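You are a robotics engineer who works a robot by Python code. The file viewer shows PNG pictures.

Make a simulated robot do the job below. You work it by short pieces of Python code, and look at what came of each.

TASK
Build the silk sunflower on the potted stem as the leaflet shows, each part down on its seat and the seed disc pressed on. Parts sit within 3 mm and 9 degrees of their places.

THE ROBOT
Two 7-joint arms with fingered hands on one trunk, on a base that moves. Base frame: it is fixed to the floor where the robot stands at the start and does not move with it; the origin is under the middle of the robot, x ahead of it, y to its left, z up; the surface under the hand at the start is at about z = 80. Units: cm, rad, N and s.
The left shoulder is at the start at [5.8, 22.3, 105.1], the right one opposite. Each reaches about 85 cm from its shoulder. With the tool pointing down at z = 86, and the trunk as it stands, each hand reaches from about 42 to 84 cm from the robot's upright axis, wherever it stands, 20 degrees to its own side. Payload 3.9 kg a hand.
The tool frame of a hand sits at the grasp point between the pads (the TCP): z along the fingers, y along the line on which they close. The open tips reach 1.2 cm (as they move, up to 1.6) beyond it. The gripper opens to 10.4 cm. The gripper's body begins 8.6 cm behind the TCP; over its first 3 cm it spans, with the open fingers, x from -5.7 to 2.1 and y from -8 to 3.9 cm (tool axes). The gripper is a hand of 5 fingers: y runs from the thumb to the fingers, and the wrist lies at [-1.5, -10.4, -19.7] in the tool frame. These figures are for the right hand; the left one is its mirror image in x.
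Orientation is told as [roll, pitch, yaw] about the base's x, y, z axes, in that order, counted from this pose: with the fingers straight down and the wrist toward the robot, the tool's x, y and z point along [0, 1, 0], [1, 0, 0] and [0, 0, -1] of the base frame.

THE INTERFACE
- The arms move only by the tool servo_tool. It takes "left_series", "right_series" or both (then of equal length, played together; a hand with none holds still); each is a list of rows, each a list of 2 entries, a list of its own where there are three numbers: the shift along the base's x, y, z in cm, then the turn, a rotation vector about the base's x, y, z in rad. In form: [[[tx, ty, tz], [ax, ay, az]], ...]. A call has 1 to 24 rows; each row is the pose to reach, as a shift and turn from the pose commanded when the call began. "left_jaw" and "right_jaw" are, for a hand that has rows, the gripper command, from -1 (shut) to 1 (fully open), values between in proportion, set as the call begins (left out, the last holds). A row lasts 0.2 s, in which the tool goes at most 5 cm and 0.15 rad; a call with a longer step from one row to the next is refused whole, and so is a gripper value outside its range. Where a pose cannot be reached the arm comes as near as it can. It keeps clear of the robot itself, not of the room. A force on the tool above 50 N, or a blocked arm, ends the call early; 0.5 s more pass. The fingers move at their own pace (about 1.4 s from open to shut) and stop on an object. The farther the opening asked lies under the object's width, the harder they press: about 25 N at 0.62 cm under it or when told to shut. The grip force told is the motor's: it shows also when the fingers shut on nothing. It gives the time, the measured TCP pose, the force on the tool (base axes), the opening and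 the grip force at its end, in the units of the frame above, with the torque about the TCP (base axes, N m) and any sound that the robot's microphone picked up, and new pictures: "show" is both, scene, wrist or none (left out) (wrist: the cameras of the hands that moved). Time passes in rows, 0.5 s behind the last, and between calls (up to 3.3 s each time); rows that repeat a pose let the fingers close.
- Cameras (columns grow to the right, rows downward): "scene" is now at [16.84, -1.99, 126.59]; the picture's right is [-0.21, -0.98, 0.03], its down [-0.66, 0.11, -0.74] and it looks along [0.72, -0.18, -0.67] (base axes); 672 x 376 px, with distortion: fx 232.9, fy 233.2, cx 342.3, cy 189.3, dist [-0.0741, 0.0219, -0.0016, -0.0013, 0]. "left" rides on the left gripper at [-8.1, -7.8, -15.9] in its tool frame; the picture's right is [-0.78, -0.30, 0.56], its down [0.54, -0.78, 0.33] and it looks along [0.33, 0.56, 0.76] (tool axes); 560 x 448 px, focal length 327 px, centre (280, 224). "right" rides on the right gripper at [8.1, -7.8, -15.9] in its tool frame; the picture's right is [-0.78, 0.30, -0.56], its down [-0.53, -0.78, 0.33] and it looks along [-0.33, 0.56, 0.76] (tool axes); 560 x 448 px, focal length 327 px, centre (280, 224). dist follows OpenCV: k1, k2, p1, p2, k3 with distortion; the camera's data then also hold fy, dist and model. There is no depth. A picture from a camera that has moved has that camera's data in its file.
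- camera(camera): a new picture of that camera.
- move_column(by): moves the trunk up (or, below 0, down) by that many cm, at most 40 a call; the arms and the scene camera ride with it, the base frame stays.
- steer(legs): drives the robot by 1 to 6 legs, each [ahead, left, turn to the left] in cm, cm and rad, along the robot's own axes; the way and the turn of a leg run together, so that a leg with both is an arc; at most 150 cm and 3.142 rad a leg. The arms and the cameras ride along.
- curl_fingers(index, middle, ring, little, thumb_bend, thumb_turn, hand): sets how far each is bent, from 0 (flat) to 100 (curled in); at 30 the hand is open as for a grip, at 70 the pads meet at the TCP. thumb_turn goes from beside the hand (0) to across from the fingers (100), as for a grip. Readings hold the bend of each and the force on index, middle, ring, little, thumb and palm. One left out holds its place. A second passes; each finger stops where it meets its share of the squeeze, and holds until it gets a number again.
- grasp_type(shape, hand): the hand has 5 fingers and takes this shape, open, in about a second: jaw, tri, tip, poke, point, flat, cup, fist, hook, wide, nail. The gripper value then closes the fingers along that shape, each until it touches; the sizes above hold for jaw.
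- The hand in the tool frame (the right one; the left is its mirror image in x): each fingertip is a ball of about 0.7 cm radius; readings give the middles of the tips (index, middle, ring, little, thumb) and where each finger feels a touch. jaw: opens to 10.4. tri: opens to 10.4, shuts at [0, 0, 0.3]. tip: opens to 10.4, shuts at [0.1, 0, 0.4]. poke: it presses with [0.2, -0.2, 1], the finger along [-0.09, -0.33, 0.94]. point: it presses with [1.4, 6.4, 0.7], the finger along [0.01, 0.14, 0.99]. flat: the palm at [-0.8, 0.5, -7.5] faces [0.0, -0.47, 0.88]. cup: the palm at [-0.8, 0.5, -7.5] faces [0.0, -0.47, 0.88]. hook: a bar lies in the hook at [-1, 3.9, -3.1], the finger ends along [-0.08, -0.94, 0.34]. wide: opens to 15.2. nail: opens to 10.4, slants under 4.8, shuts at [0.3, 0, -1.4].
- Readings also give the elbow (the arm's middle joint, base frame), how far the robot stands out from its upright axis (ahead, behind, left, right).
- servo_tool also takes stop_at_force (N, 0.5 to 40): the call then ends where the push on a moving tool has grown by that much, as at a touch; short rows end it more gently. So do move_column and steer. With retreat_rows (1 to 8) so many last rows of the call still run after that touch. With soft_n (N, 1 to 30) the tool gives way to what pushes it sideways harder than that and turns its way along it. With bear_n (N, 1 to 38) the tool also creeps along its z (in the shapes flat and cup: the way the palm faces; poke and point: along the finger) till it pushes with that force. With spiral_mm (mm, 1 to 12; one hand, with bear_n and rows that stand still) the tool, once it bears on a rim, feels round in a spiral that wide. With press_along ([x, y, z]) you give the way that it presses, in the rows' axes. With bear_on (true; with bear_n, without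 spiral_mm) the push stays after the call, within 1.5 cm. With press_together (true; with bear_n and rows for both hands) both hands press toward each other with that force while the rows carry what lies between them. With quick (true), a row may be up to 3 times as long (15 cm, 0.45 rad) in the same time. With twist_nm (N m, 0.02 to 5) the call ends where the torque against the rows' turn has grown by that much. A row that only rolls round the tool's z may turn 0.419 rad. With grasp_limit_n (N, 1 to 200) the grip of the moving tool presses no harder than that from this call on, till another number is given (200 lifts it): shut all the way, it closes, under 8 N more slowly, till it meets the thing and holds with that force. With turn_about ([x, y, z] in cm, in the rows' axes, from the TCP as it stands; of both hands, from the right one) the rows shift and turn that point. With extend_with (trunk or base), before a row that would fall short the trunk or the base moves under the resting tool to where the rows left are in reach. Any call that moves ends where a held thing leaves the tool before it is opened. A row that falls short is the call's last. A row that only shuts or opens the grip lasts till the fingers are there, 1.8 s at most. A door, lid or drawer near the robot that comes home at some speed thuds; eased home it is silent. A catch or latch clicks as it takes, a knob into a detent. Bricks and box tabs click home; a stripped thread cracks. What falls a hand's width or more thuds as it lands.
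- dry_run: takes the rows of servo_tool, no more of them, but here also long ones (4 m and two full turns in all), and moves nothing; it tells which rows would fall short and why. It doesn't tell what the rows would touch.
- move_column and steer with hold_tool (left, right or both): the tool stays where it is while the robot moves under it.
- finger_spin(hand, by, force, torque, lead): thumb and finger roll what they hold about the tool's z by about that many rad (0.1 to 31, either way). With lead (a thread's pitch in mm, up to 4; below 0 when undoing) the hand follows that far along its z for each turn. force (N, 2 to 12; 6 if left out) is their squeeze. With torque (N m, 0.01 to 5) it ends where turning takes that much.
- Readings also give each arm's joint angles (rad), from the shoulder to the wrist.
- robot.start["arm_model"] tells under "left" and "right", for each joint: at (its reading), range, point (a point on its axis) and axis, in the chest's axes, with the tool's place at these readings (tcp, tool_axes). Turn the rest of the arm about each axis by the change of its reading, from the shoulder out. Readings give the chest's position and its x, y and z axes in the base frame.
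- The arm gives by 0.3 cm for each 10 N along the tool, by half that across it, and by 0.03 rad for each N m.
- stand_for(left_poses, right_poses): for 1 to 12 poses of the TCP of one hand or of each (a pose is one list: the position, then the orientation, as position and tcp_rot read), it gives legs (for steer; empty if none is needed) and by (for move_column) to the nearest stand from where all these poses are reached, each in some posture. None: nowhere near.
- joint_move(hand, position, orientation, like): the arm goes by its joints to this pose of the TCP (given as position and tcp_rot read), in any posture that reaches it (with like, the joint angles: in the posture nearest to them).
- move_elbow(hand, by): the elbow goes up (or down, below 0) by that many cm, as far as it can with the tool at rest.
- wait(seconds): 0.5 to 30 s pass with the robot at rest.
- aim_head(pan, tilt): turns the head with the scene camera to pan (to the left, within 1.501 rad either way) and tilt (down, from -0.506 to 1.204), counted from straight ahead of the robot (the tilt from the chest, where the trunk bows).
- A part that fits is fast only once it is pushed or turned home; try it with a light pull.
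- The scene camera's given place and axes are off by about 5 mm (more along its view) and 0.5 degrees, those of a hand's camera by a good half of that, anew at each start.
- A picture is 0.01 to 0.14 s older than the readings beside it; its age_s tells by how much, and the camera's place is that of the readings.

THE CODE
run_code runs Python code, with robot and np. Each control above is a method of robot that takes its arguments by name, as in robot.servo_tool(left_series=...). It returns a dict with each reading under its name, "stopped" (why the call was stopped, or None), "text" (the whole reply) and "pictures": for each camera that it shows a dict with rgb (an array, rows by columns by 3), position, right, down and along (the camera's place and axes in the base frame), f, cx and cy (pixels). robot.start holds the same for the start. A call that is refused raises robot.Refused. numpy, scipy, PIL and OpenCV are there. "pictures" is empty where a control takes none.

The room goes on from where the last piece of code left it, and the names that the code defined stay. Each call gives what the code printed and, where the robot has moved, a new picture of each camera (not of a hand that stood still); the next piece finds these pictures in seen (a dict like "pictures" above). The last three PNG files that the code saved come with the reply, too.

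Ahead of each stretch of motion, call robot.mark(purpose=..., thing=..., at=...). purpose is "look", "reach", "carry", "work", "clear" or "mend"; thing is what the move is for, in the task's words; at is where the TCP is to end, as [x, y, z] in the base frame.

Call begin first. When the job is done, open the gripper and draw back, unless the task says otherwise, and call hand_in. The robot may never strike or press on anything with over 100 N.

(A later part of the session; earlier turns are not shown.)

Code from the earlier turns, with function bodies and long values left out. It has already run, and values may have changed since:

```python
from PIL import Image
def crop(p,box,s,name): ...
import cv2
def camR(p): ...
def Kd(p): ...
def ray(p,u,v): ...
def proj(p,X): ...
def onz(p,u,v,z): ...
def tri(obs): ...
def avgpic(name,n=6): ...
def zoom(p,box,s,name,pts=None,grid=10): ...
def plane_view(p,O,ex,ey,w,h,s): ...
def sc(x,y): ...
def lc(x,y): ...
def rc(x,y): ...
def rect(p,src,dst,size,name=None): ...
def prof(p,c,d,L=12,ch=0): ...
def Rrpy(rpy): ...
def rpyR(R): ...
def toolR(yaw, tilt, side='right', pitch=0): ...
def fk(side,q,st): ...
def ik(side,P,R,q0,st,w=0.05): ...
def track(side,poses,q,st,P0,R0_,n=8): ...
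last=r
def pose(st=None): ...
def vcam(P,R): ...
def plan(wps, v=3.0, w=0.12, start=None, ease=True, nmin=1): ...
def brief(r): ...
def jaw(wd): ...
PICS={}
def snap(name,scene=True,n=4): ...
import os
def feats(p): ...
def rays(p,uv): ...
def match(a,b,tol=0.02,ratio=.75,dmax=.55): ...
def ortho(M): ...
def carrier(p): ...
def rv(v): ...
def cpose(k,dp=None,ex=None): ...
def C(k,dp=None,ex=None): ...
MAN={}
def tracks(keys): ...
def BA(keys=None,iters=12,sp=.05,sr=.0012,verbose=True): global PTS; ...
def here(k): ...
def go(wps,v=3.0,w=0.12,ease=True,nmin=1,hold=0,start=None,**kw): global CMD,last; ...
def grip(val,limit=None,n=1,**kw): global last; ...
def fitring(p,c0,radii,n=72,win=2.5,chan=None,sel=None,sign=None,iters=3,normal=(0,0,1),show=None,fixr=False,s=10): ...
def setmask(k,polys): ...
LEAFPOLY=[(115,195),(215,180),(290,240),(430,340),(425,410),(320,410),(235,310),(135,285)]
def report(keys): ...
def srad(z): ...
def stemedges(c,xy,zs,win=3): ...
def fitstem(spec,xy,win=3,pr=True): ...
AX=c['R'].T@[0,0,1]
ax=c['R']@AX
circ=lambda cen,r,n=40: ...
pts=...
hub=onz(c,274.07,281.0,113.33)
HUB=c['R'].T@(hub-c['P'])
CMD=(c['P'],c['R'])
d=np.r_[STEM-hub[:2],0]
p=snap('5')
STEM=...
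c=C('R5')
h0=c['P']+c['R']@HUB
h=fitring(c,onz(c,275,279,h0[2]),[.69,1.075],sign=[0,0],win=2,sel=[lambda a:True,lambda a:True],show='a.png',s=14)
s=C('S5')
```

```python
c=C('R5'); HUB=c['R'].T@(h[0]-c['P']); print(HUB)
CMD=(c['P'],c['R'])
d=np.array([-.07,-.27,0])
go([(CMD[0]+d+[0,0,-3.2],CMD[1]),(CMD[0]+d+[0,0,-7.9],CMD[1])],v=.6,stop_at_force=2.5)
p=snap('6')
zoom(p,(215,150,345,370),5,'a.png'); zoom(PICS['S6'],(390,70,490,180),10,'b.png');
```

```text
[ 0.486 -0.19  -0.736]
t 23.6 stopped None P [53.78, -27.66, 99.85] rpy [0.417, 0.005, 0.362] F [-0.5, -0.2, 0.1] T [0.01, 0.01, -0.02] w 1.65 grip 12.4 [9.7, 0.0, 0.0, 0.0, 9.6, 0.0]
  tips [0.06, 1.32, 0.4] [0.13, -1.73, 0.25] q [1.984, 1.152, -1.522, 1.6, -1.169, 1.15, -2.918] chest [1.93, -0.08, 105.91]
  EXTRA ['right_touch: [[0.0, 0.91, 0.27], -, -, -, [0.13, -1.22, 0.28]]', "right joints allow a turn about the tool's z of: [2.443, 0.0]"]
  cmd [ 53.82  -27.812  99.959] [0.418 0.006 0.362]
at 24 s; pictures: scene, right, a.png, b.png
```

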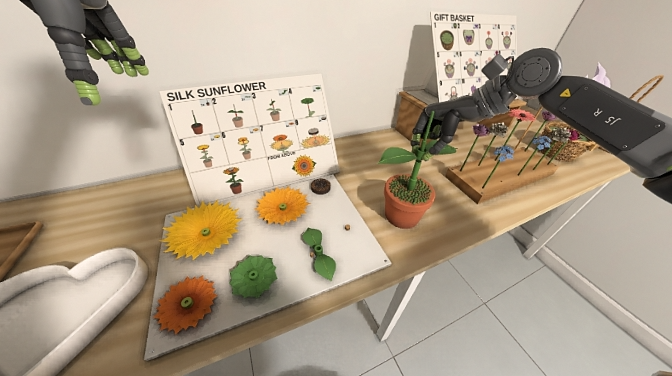

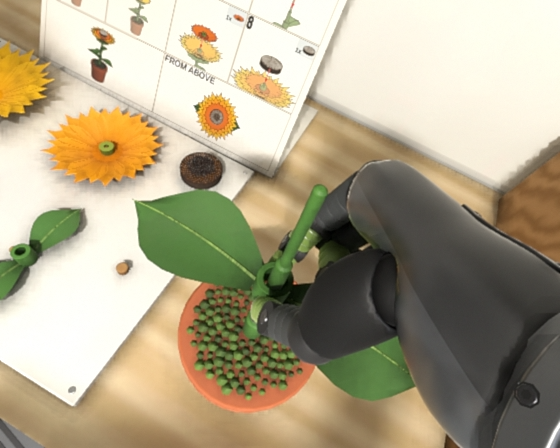

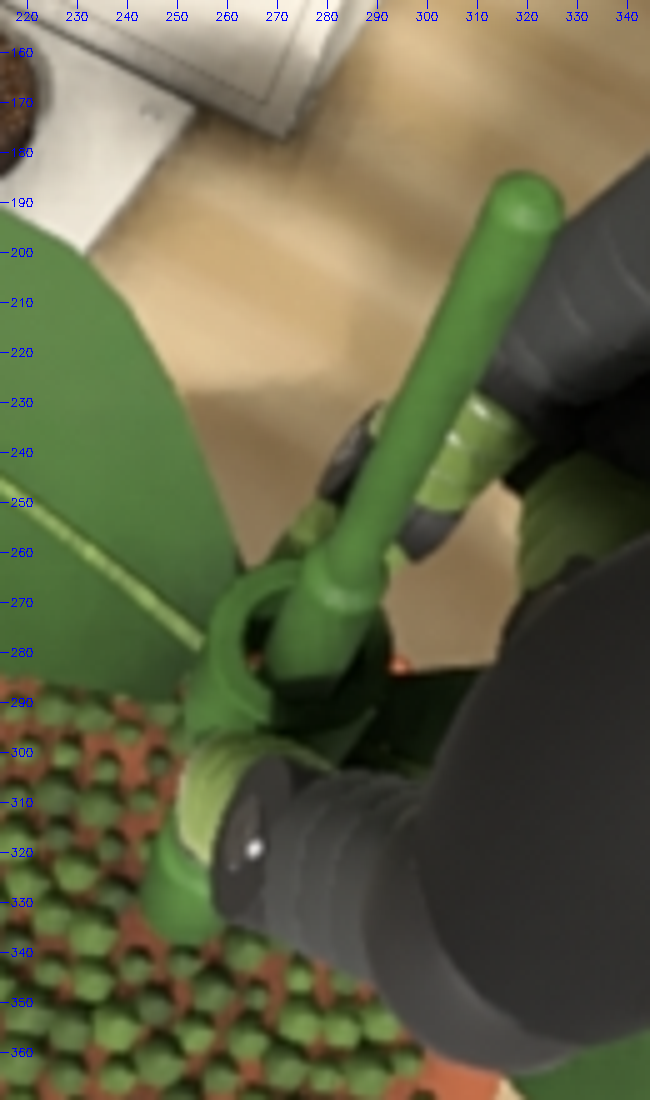

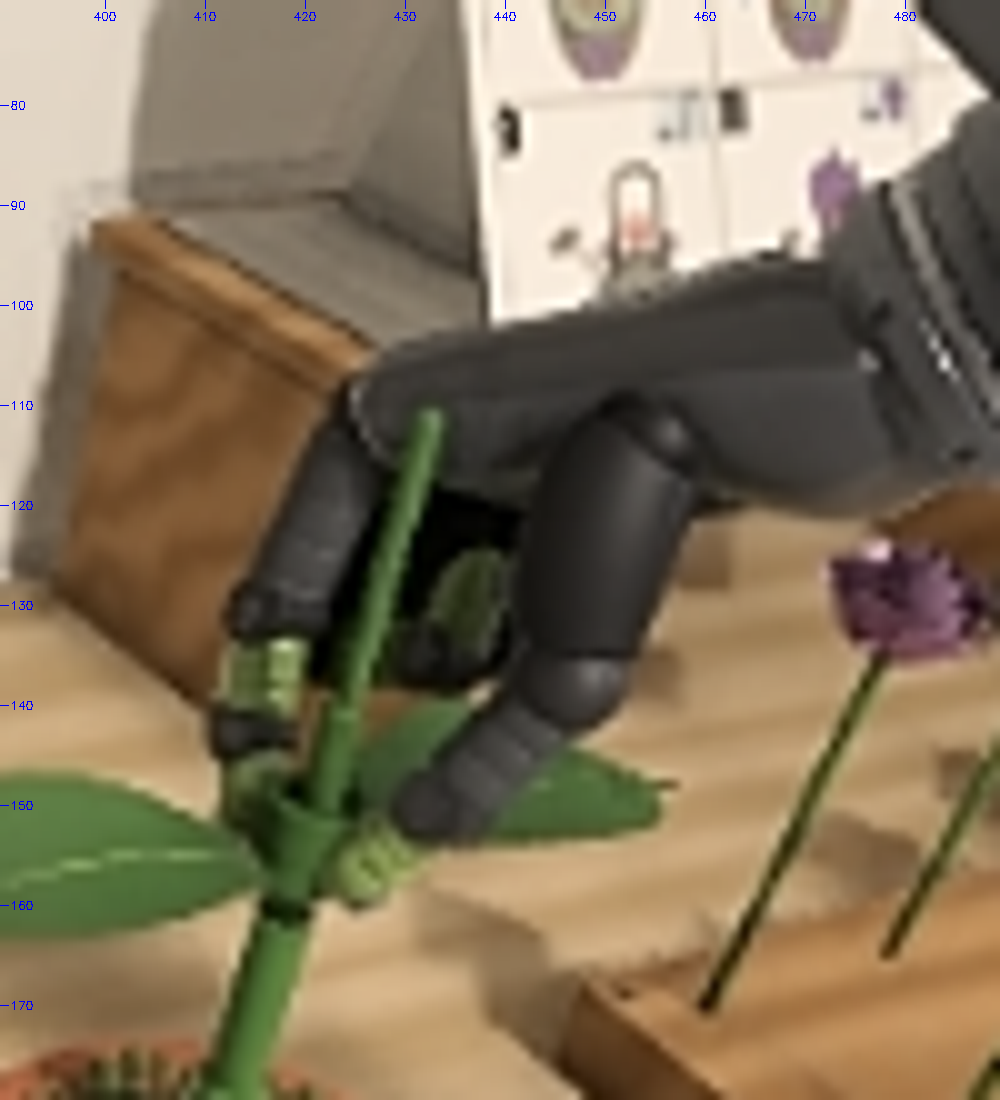

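```python
setmask('R6',[LEAFPOLY,[(305,178),(335,178),(290,290),(260,280)]])
setmask('S6',[[(375,140),(410,90),(540,30),(672,100),(672,190),(560,120),(460,170),(375,170)],[(0,0),(160,0),(160,120),(0,150)]])
T,X=BA(verbose=['R4','R5','R6','S6'],sp=.08,sr=.0015)
report(['R4','R5','R6'])
STEM=fitstem([('R2',np.arange(93.8,97.5,.2)),('S4',np.r_[np.arange(99,102.5,.3),np.arange(104,108.6,.3)]),('R4',np.arange(99,102,.2)),('R6',np.arange(104,108.6,.2))],STEM); print(STEM)
c=C('R6'); h0=c['P']+c['R']@HUB
h=fitring(c,h0,[.68,1.06],win=2,sel=[lambda a:True,lambda a:True]); print(h,h0)
ca=dict(c); r_=ray(c,319.5,192); 
tp=fitring(c,c['position']+r_*11.3,[.25],normal=-r_,win=2.5,sel=[lambda a:True]); print(tp)
print([onz(c,*tp[3],z) for z in (108.9,109.1,109.3)])
pts=np.vstack([circ(h[0],.68),circ(h[0],1.06),circ(np.r_[STEM,109.1],.24,16),circ(np.r_[STEM,103.1],.42,20),circ(np.r_[STEM,h[0][2]],.42,20),circ(np.r_[STEM,93.1],.73,20)])
zoom(c,(235,175,335,345),7,'a.png',pts=proj(c,pts))
s=C('S6'); zoom(s,(400,100,450,175),14,'b.png',pts=proj(s,np.vstack([circ(h[0],1.08),circ(h[0]-[0,0,1.8],1.08),circ(np.r_[STEM,109.3],.24,12),circ(np.r_[STEM,103.1],.42,12)])));
```

```text
right [-0.095 -0.201  0.099] [-1.773 -0.447 -3.869] sd [0.079 0.069 0.128] [1.204 1.041 2.072]
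left [-0.097 -0.393 -0.239] [ 0.744 -1.69   2.723] sd [0.125 0.122 0.15 ] [1.849 1.795 2.361]
scene [-0.474  0.223 -0.341] [-11.541   6.981  -4.431] sd [0.123 0.139 0.149] [1.371 1.953 1.796]
R4 496 398 0.16 [ 0.062  0.018 -0.047] [ 0.381 -1.073 -1.367]
R5 537 446 0.14 [ 0.014 -0.016 -0.079] [-0.498  0.093 -0.639]
R6 387 324 0.13 [-0.061 -0.077  0.028] [-0.161 -0.217 -0.477]
S6 143 105 0.23 [-0.005 -0.052 -0.072] [ 0.434 -0.784  0.63 ]
bighub [ 51.199 -11.998  82.933] [0.44, 0.08, 0.28, 0.17]
smallhub [45.418 -4.12  83.028] [0.31, 0.1]
bigtipF [61.243 -9.765 81.869] [0.33, 0.18]
bigtipN [ 41.02  -14.201  81.264] [0.3, 0.22]
screwFR [ 72.059 -11.682  81.044] [0.2, 0.23, 0.33]
screwNR [ 40.741 -18.34   81.032] [0.13, 0.38]
leafletframe [ 74.778 -13.886  81.081] [0.13, 0.03, 0.12]
traycorner [ 73.19  -12.46   81.017] [0.08, 0.13, 0.33]
orangehub [60.849  3.414 81.848] [0.02, 0.01]
yellowhub [55.46  21.759 81.772] [0.22, 0.14]
redhub [38.594 21.855 81.856] [0.94, 0.36]
R4 BA [ 54.002 -28.423 112.386] read [-0.012  0.053  0.064] cam [-0.09  -0.093  0.039] fk [-0.339  0.069  0.266]
R5 BA [ 53.903 -27.519 107.817] read [-0.013  0.129 -0.017] cam [-0.016 -0.112  0.173] fk [-0.31   0.086  0.317]
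R6 BA [ 53.782 -27.845  99.915] read [-0.002  0.185 -0.065] cam [ 0.128 -0.038  0.01 ] fk [-0.251  0.12   0.17 ]
   ('R2', array([-0.99, -0.14]), np.float64(-0.002), np.float64(0.003), 19, np.float64(0.038))
   ('S4', array([-0.58, -0.81]), np.float64(0.02), np.float64(0.061), 15, np.float64(-0.06))
   ('R4', array([ 0.33, -0.94]), np.float64(0.004), np.float64(0.005), 15, np.float64(0.04))
   ('R6', array([ 0.25, -0.97]), np.float64(-0.006), np.float64(0.009), 23, np.float64(0.041))
[ 53.646 -27.841]
(array([ 53.544, -27.757, 100.786]), array([0.669, 1.057]), np.float64(0.027293890701478363), array([274.715, 278.102])) [ 53.556 -27.774 100.786]
(array([ 53.321, -27.918, 109.193]), array([0.283]), np.float64(0.0064637566023993676), array([318.957, 191.793]))
[array([ 53.571, -27.853, 108.9  ]), array([ 53.4  , -27.897, 109.1  ]), array([ 53.229, -27.942, 109.3  ])]
at 24 s; pictures: a.png, b.png
```

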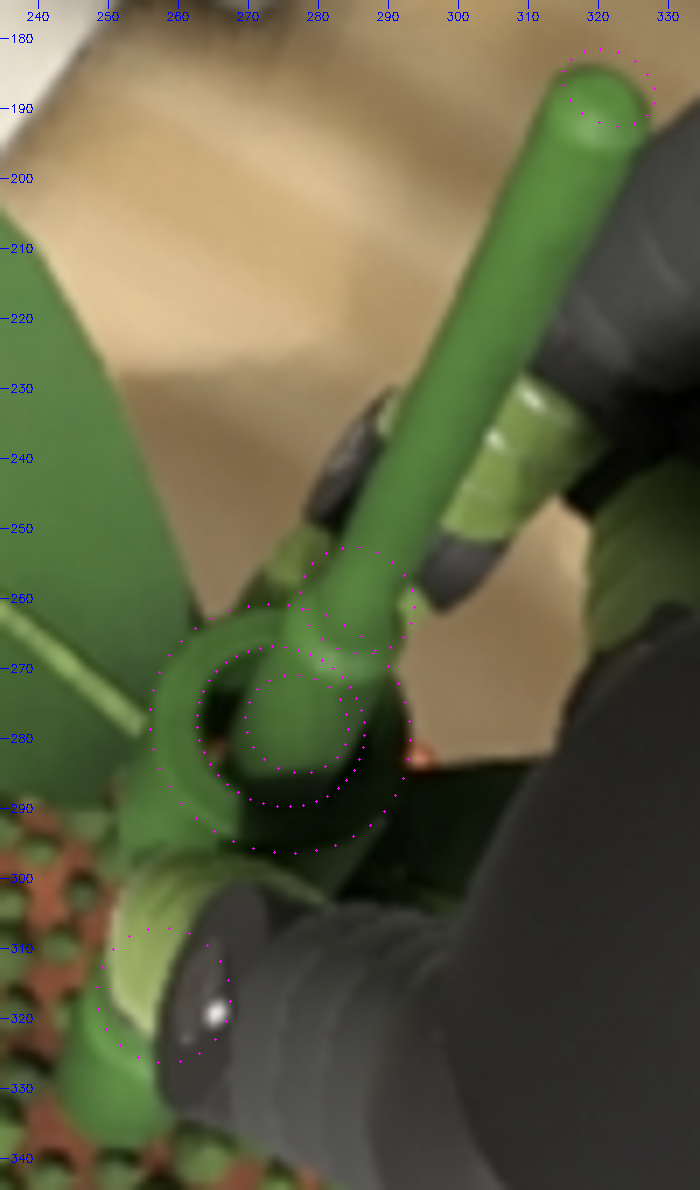

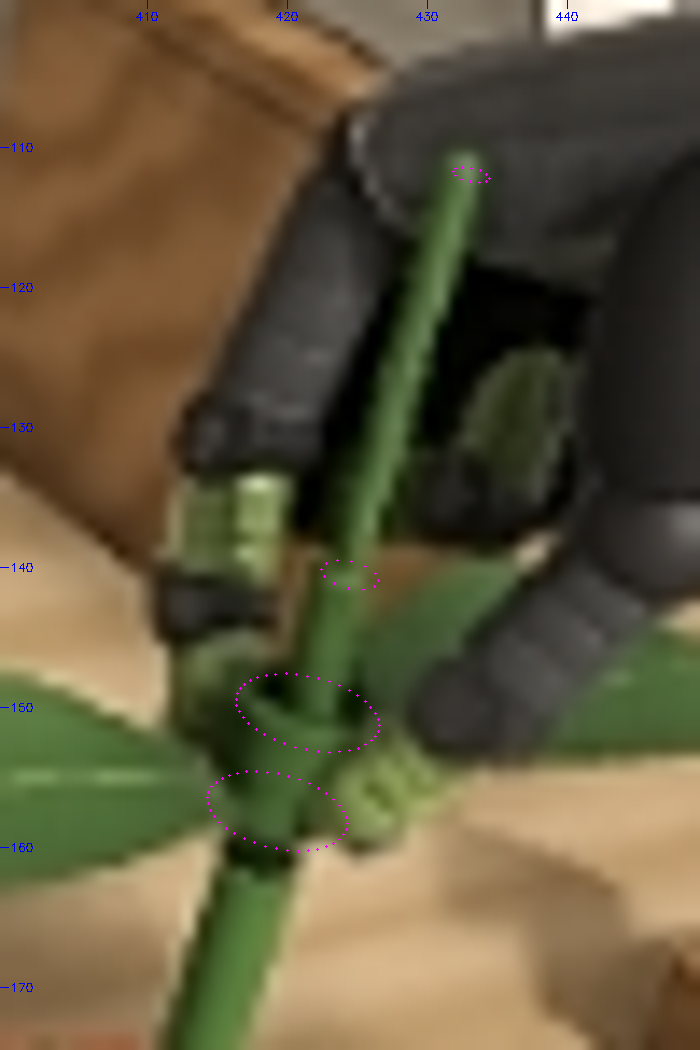

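```python
def resplot(k,T,X,mag=30,s=2):
    c=C(k); im=cv2.resize(c['rgb'],None,fx=s,fy=s)
    for t,x in zip(T,X):
        for kk,u,v in t:
            if kk==k and len(t)>2:
                r=np.array([u,v])-proj(c,x)
                col=(0,0,255) if np.linalg.norm(r)<1 else (255,0,0)
                r=r*min(1,1.5/np.linalg.norm(r))
                cv2.circle(im,(int(u*s),int(v*s)),2,col,-1); cv2.line(im,(int(u*s),int(v*s)),(int(u*s+r[0]*mag),int(v*s+r[1]*mag)),col,1)
    return im
Image.fromarray(resplot('R6',T,X)).save('a.png');Image.fromarray(resplot('R2',T,X)).save('b.png');Image.fromarray(resplot('S4',T,X)).save('c.png')
```

```text
at 24 s; pictures: a.png, b.png, c.png
```

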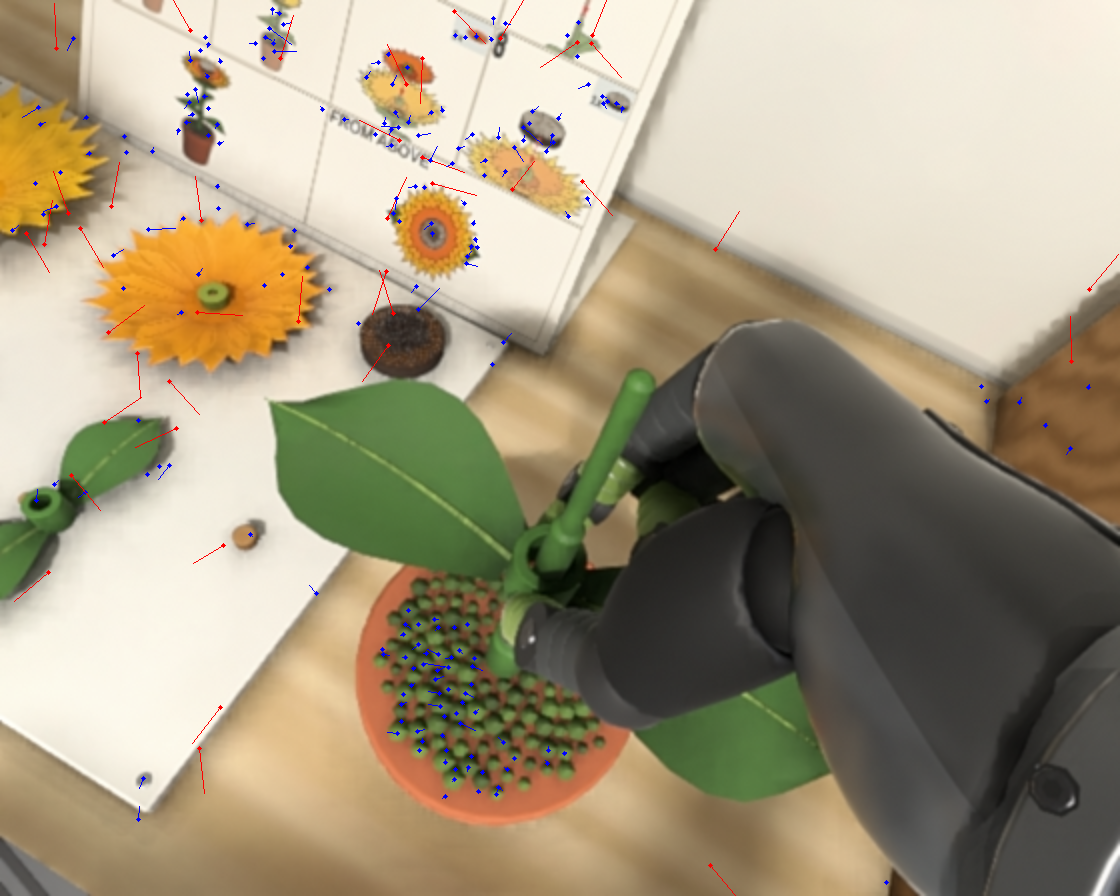

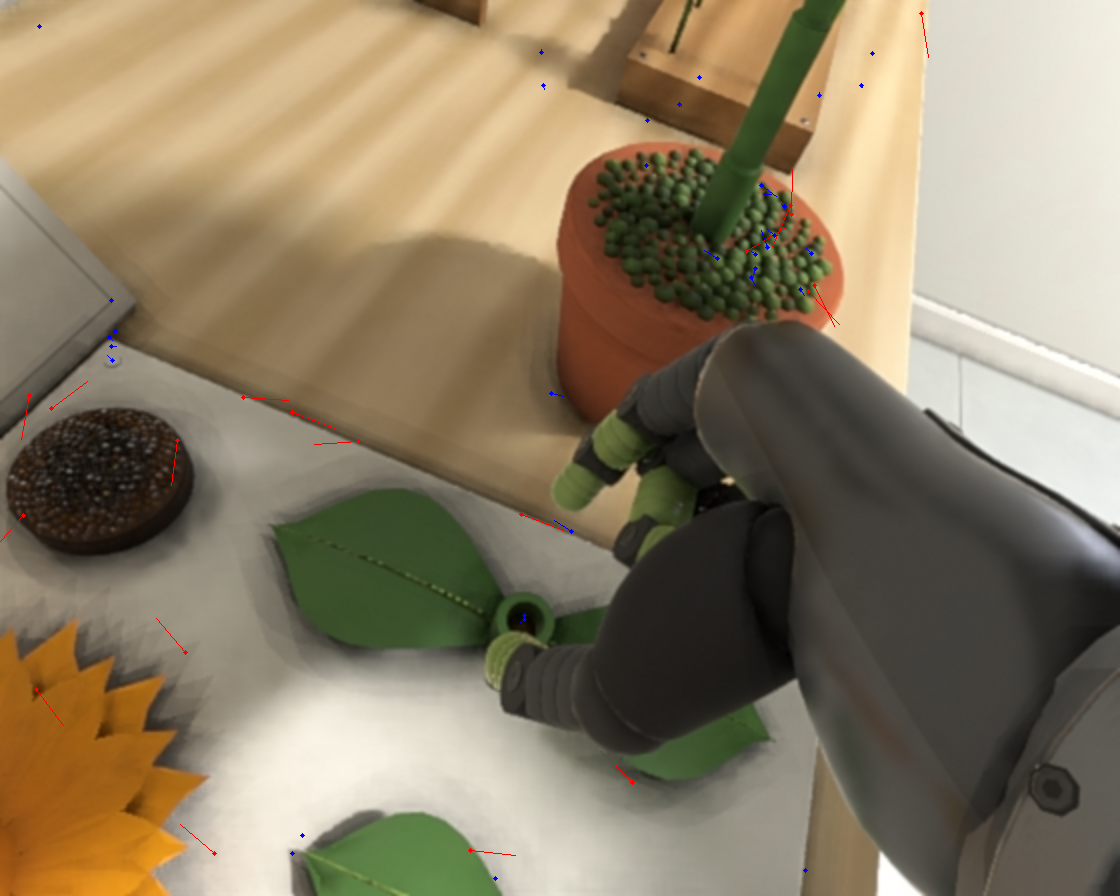

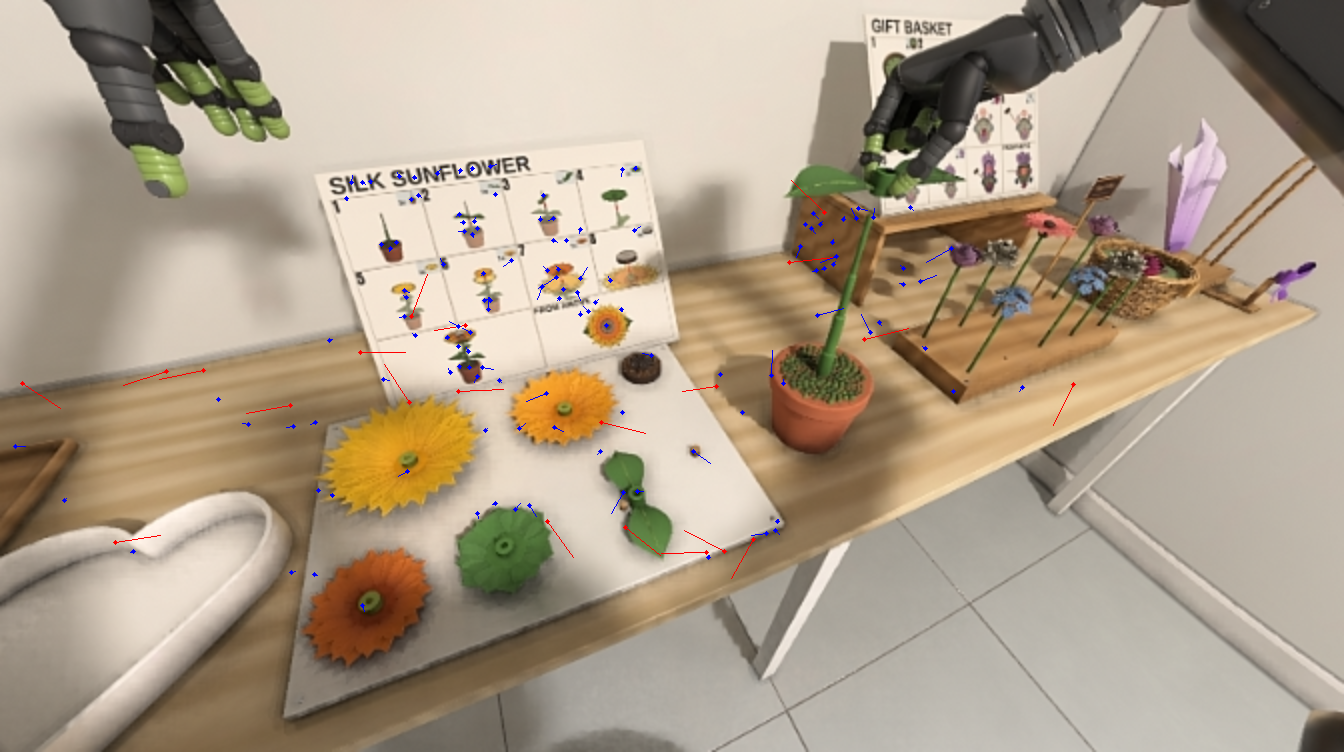

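```python
RG=[1,-.5,-.5]
ims=[]
for k,sel in (('R4',lambda a:True),('R5',lambda a:True),('R6',lambda a:True),('R2',lambda a:True),('R3',lambda a:True)):
    c=C(k)
    for z in (89.8,):
        f=fitring(c,np.r_[STEM,z],[5.7],chan=RG,win=6,sign=[-1],n=120,iters=2)
        f=fitring(c,f[0],f[1],chan=RG,win=2,sign=[-1],n=120,show='t.png',s=3); print(k,z,f)
        ims.append(np.array(Image.open('t.png').resize((480,480))))
Image.fromarray(np.vstack([np.hstack(ims[:3]),np.hstack(ims[3:]+[ims[0]*0])])).save('a.png'); os.remove('t.png')
a=zoom(PICS['R4'],(220,305,270,370),14,None); b=zoom(PICS['R5'],(225,305,275,370),14,None)
Image.fromarray(np.hstack([a,b])).save('b.png')
a=zoom(PICS['R6'],(300,175,340,215),18,None); b=zoom(PICS['R6'],(257,252,297,292),18,None)
Image.fromarray(np.hstack([a,b])).save('c.png')
```

```text
R4 89.8 (array([ 53.477, -27.915,  89.8  ]), array([5.987]), np.float64(0.015646841938650624), array([233.841, 355.59 ]))
R5 89.8 (array([ 53.479, -27.901,  89.8  ]), array([5.968]), np.float64(0.014523378126828135), array([244.086, 351.707]))
R6 89.8 (array([ 53.429, -27.906,  89.8  ]), array([5.929]), np.float64(0.016465065009620083), array([251.41 , 330.205]))
R2 89.8 (array([ 53.596, -27.498,  89.8  ]), array([5.841]), np.float64(0.028875950217813084), array([354.393, 115.145]))
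R3 89.8 (array([ 53.561, -27.245,  89.8  ]), array([5.812]), np.float64(0.044131319623017085), array([383.661,  44.   ]))
at 24 s; pictures: a.png, b.png, c.png
```

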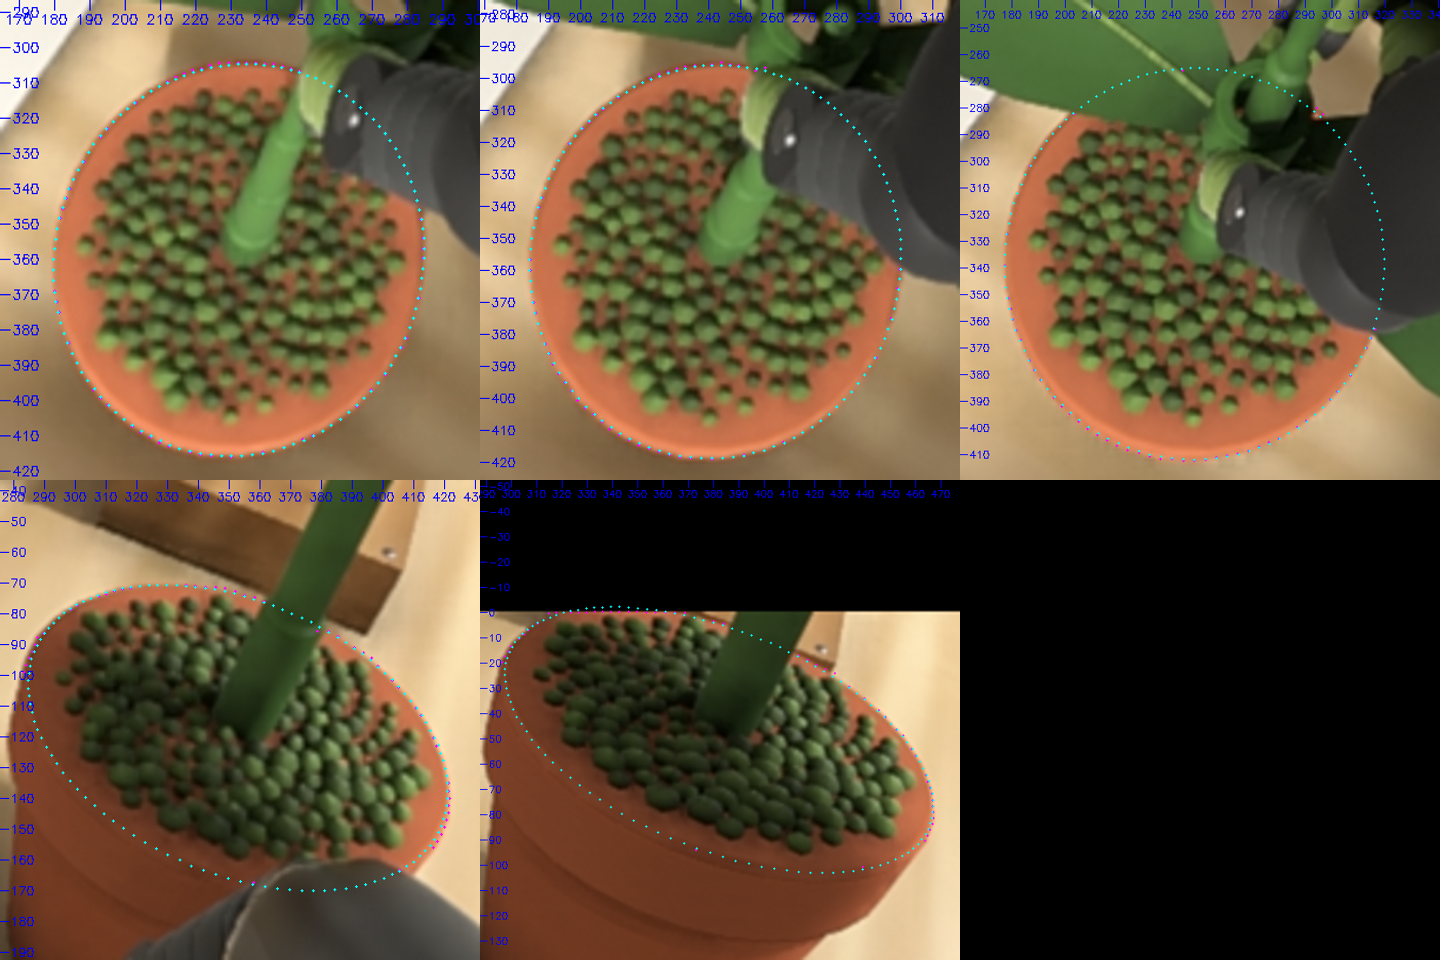

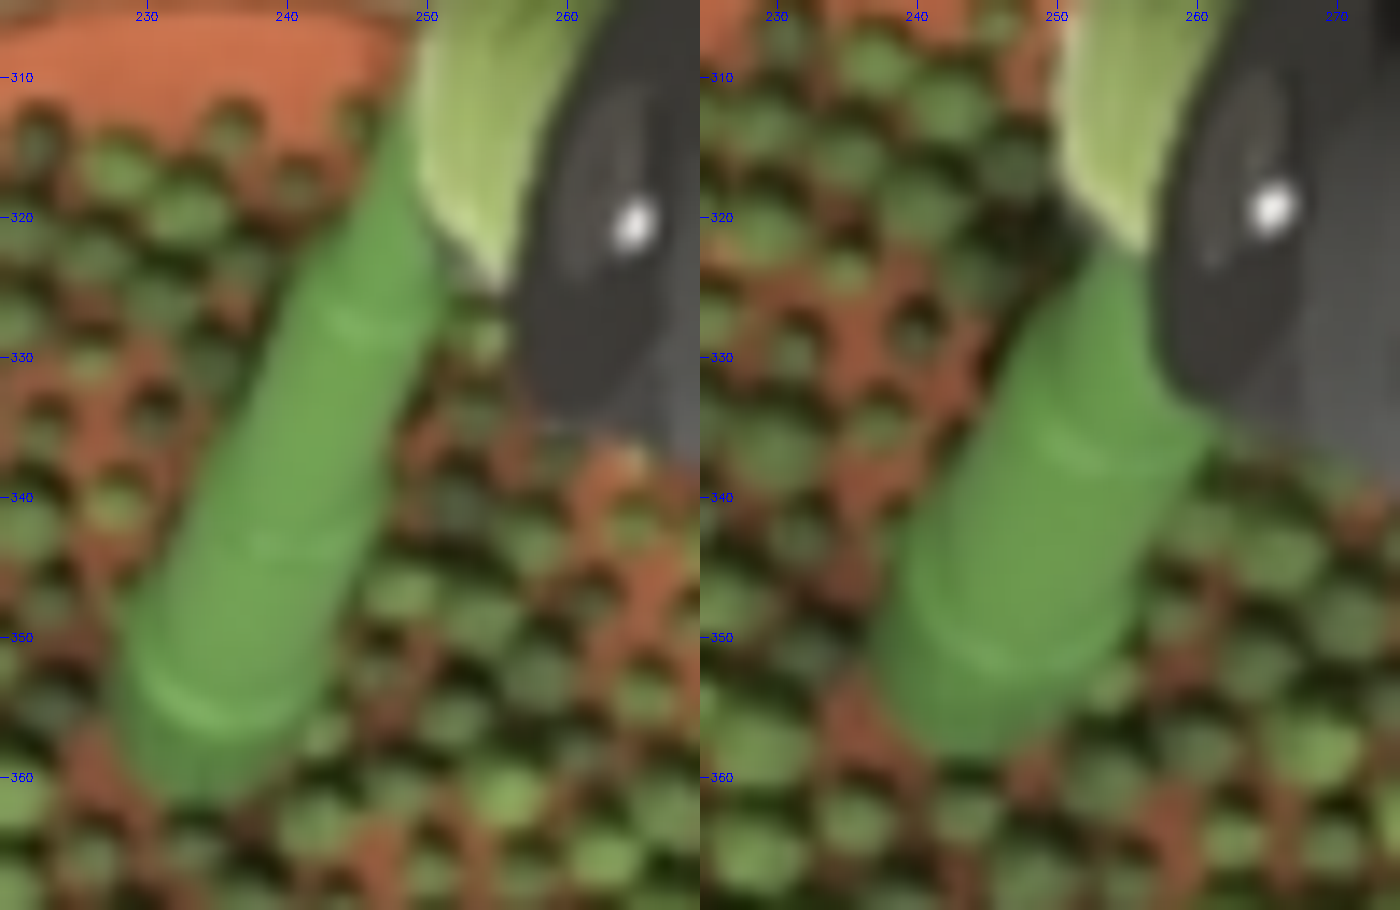

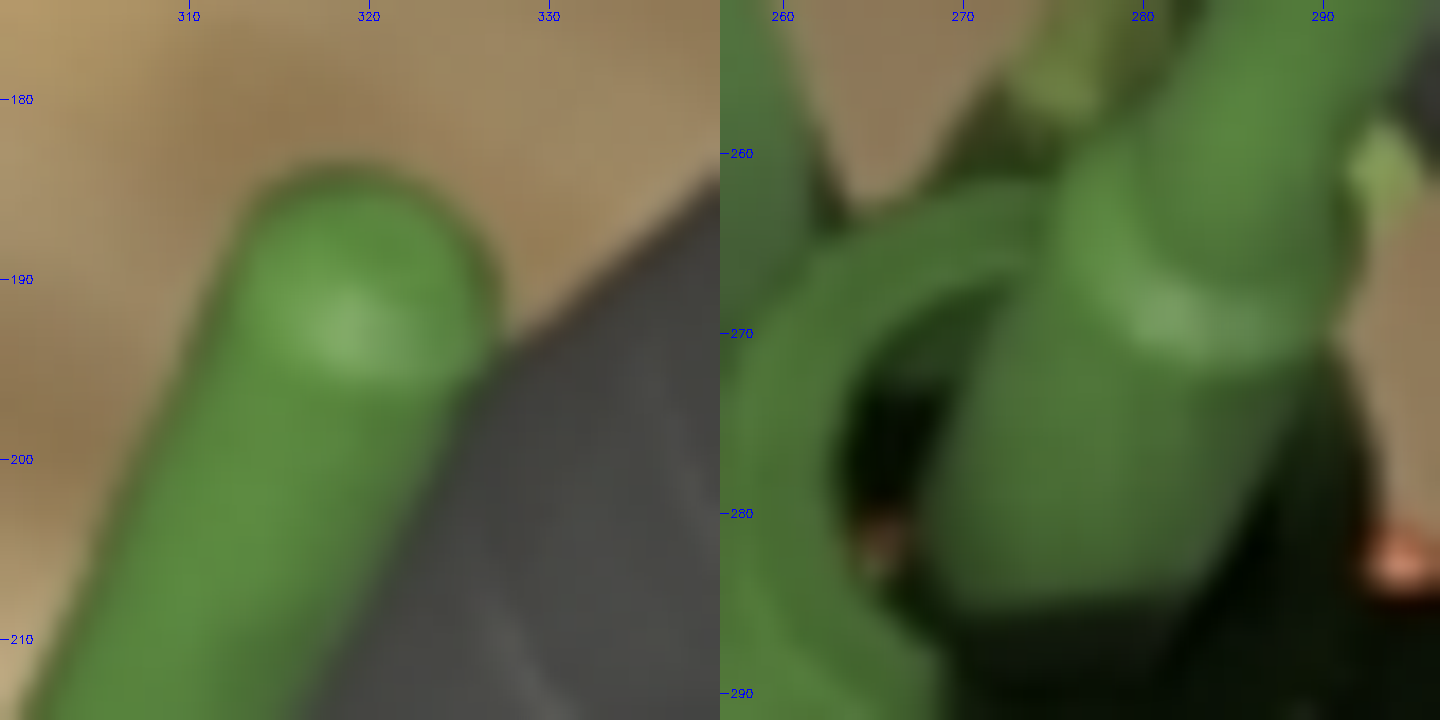

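```python
def sink(lat,steps,latover=1.0,**kw):
    """steps: list of downward increments (cm); lateral shift is spread over the first latover cm"""
    global last,CMD
    z=np.cumsum(steps); rows=[[[float(lat[0]*min(1,a/latover)),float(lat[1]*min(1,a/latover)),float(-a)],[0,0,0]] for a in z]
    assert len(rows)<=24
    P0=pose()[0]
    last=robot.servo_tool(right_series=rows,**kw); brief(last)
    print('  moved',pose()[0]-P0,'asked',rows[-1][0])
    CMD=(CMD[0]+(rows[-1][0] if not last['stopped'] else pose()[0]-P0),CMD[1]); return last
CMD=here('R6')
sink([.03,-.08],[.25]*2+[.3]*3+[.5]*7+[.25]*8,latover=.6,stop_at_force=3)
p=snap('7')
zoom(p,(180,150,380,400),4,'a.png'); zoom(PICS['S7'],(370,110,470,220),10,'b.png');
```

```text
t 27.7 stopped stopped in row 18 (right hand): the force on the tool changed by as much as was asked; the commanded pose now lies on the row's line, as far along as the tool got P [53.92, -27.76, 94.22] rpy [0.417, 0.005, 0.362] F [-0.5, 0.0, 1.9] T [0.01, 0.02, -0.03] w 1.64 grip 12.3 [10.0, 0.1, 0.1, 0.0, 10.6, 0.0]
  tips [0.05, 1.22, 0.42] [-0.05, -1.64, 0.26] q [1.864, 1.185, -1.539, 1.649, -1.204, 1.028, -2.957] chest [1.9, -0.08, 105.91]
  EXTRA ['right_touch: [[0.04, 0.85, 0.28], -, -, -, [0.09, -1.17, 0.3]]', "right joints allow a turn about the tool's z of: [2.793, 0.0]", "stopped in row 18 (right hand): the force on the tool changed by as much as was asked; the commanded pose now lies on the row's line, as far along as the tool got"]
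  moved [ 0.14 -0.1  -5.63] asked [0.03, -0.08, -6.9]
at 28 s; pictures: scene, right, a.png, b.png
```

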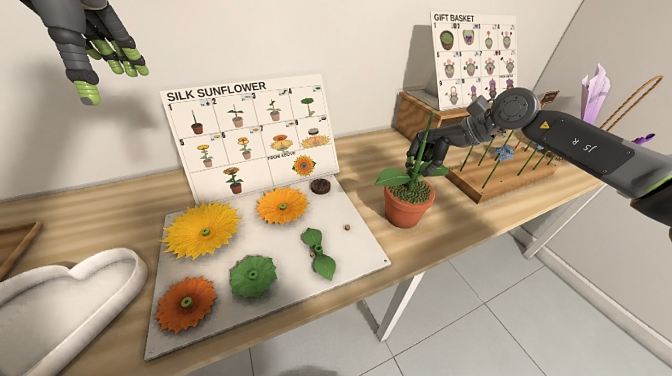

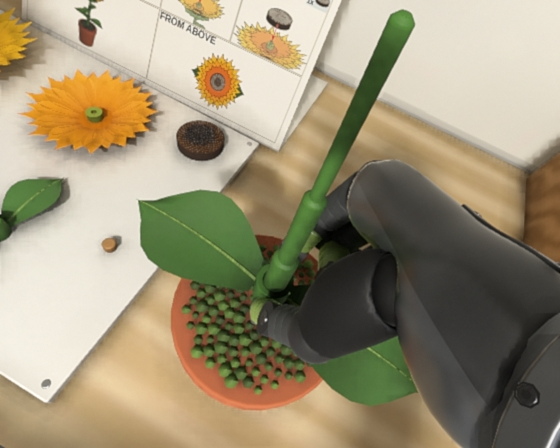

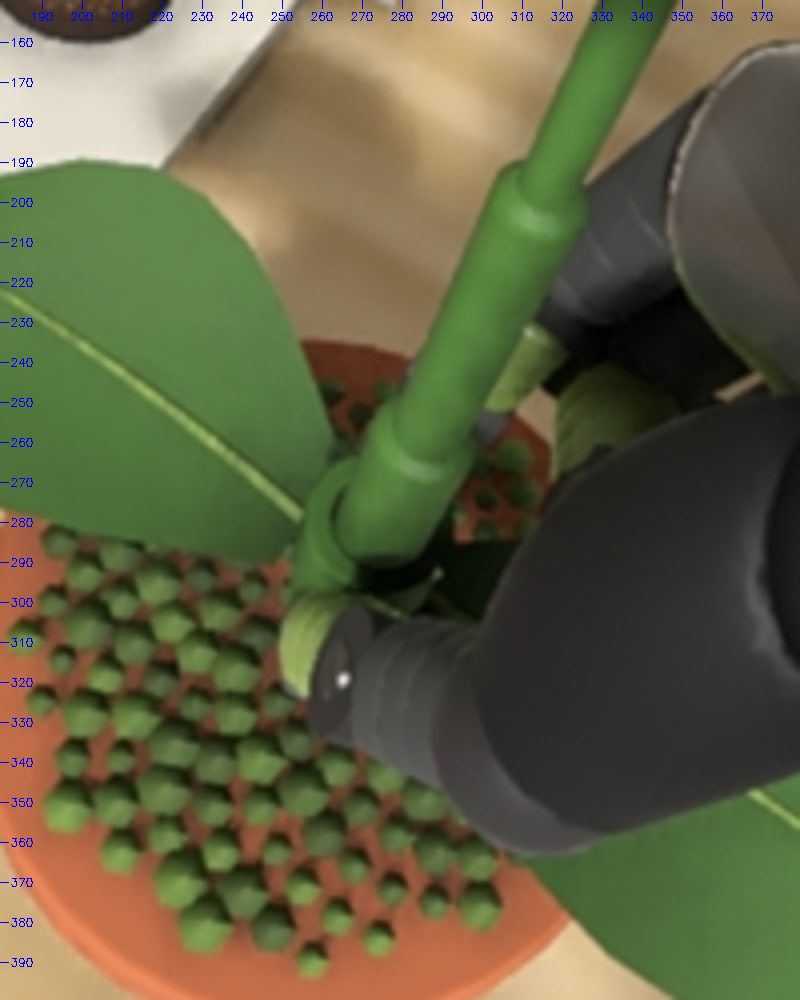

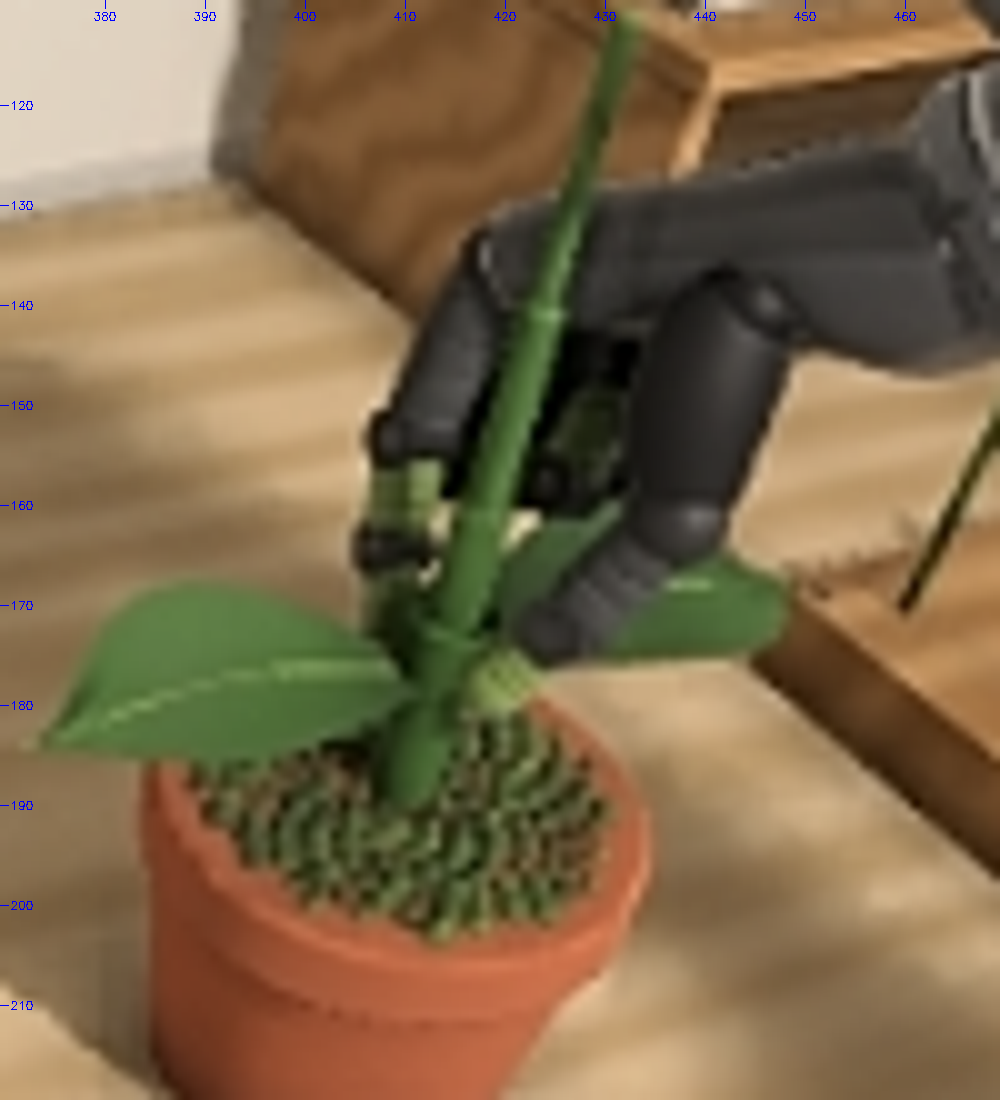

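```python
setmask('R7',[LEAFPOLY,[(390,5),(420,12),(295,290),(260,280)]])
setmask('S7',[[(370,170),(410,120),(510,80),(672,140),(672,240),(530,160),(450,190),(370,190)],[(0,0),(160,0),(160,120),(0,150)]])
MAN['smallhub']+=[('R4',)+tuple(fitring(C('R4'),PTS['smallhub'],[.53,1.07],win=1.5)[3]),('R6',)+tuple(fitring(C('R6'),PTS['smallhub'],[.53,1.07],win=1.5)[3])]
T,X=BA(verbose=['R6','R7'],sp=.08,sr=.0015)
report(['R6','R7'])
a=zoom(PICS['R4'],(10,245,160,350),8,'a.png')
a=zoom(PICS['R7'],(90,225,130,265),12,None); b=zoom(PICS['R7'],(380,0,420,40),12,None); c_=zoom(PICS['R7'],(120,180,160,220),12,None)
d_=zoom(PICS['R1'],(20,300,60,340),12,None); e_=zoom(PICS['R2'],(135,408,175,448),12,None); f_=zoom(PICS['S7'],(295,235,335,275),12,None)
Image.fromarray(np.vstack([np.hstack([a,b,c_]),np.hstack([d_,e_,f_])])).save('b.png')
```

```text
right [-0.081 -0.189  0.072] [-1.664 -0.039 -4.035] sd [0.078 0.067 0.126] [1.165 0.988 2.044]
left [-0.138 -0.408 -0.239] [ 0.081 -1.59   2.939] sd [0.123 0.121 0.148] [1.813 1.768 2.349]
scene [-0.447  0.199 -0.297] [-10.853   6.533  -4.034] sd [0.121 0.137 0.145] [1.291 1.919 1.73 ]
R6 448 355 0.14 [-0.057 -0.059  0.046] [ 0.325  0.062 -0.428]
R7 347 286 0.13 [-0.025 -0.053 -0.044] [-0.243 -1.115  0.045]
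bighub [ 51.213 -11.99   83.018] [0.51, 0.08, 0.34, 0.19]
smallhub [45.456 -4.108 83.028] [0.31, 0.34, 0.25, 0.23]
bigtipF [61.222 -9.758 81.991] [0.33, 0.18]
bigtipN [ 41.04  -14.207  81.287] [0.46, 0.31]
screwFR [ 72.015 -11.672  81.157] [0.19, 0.2, 0.3]
screwNR [ 40.764 -18.312  81.169] [0.14, 0.38]
leafletframe [ 74.729 -13.871  81.192] [0.11, 0.05, 0.16]
traycorner [ 73.144 -12.449  81.129] [0.07, 0.15, 0.36]
orangehub [60.833  3.388 81.967] [0.05, 0.03]
yellowhub [55.462 21.695 81.884] [0.18, 0.12]
redhub [38.629 21.796 81.942] [0.8, 0.32]
R6 BA [ 53.786 -27.827  99.933] read [-0.006  0.167 -0.083] cam [ 0.119 -0.046 -0.009] fk [-0.254  0.103  0.153]
R7 BA [ 53.871 -27.82   94.138] read [0.049 0.06  0.082] cam [0.022 0.041 0.014] fk [-0.234  0.072  0.217]
at 28 s; pictures: a.png, b.png
```

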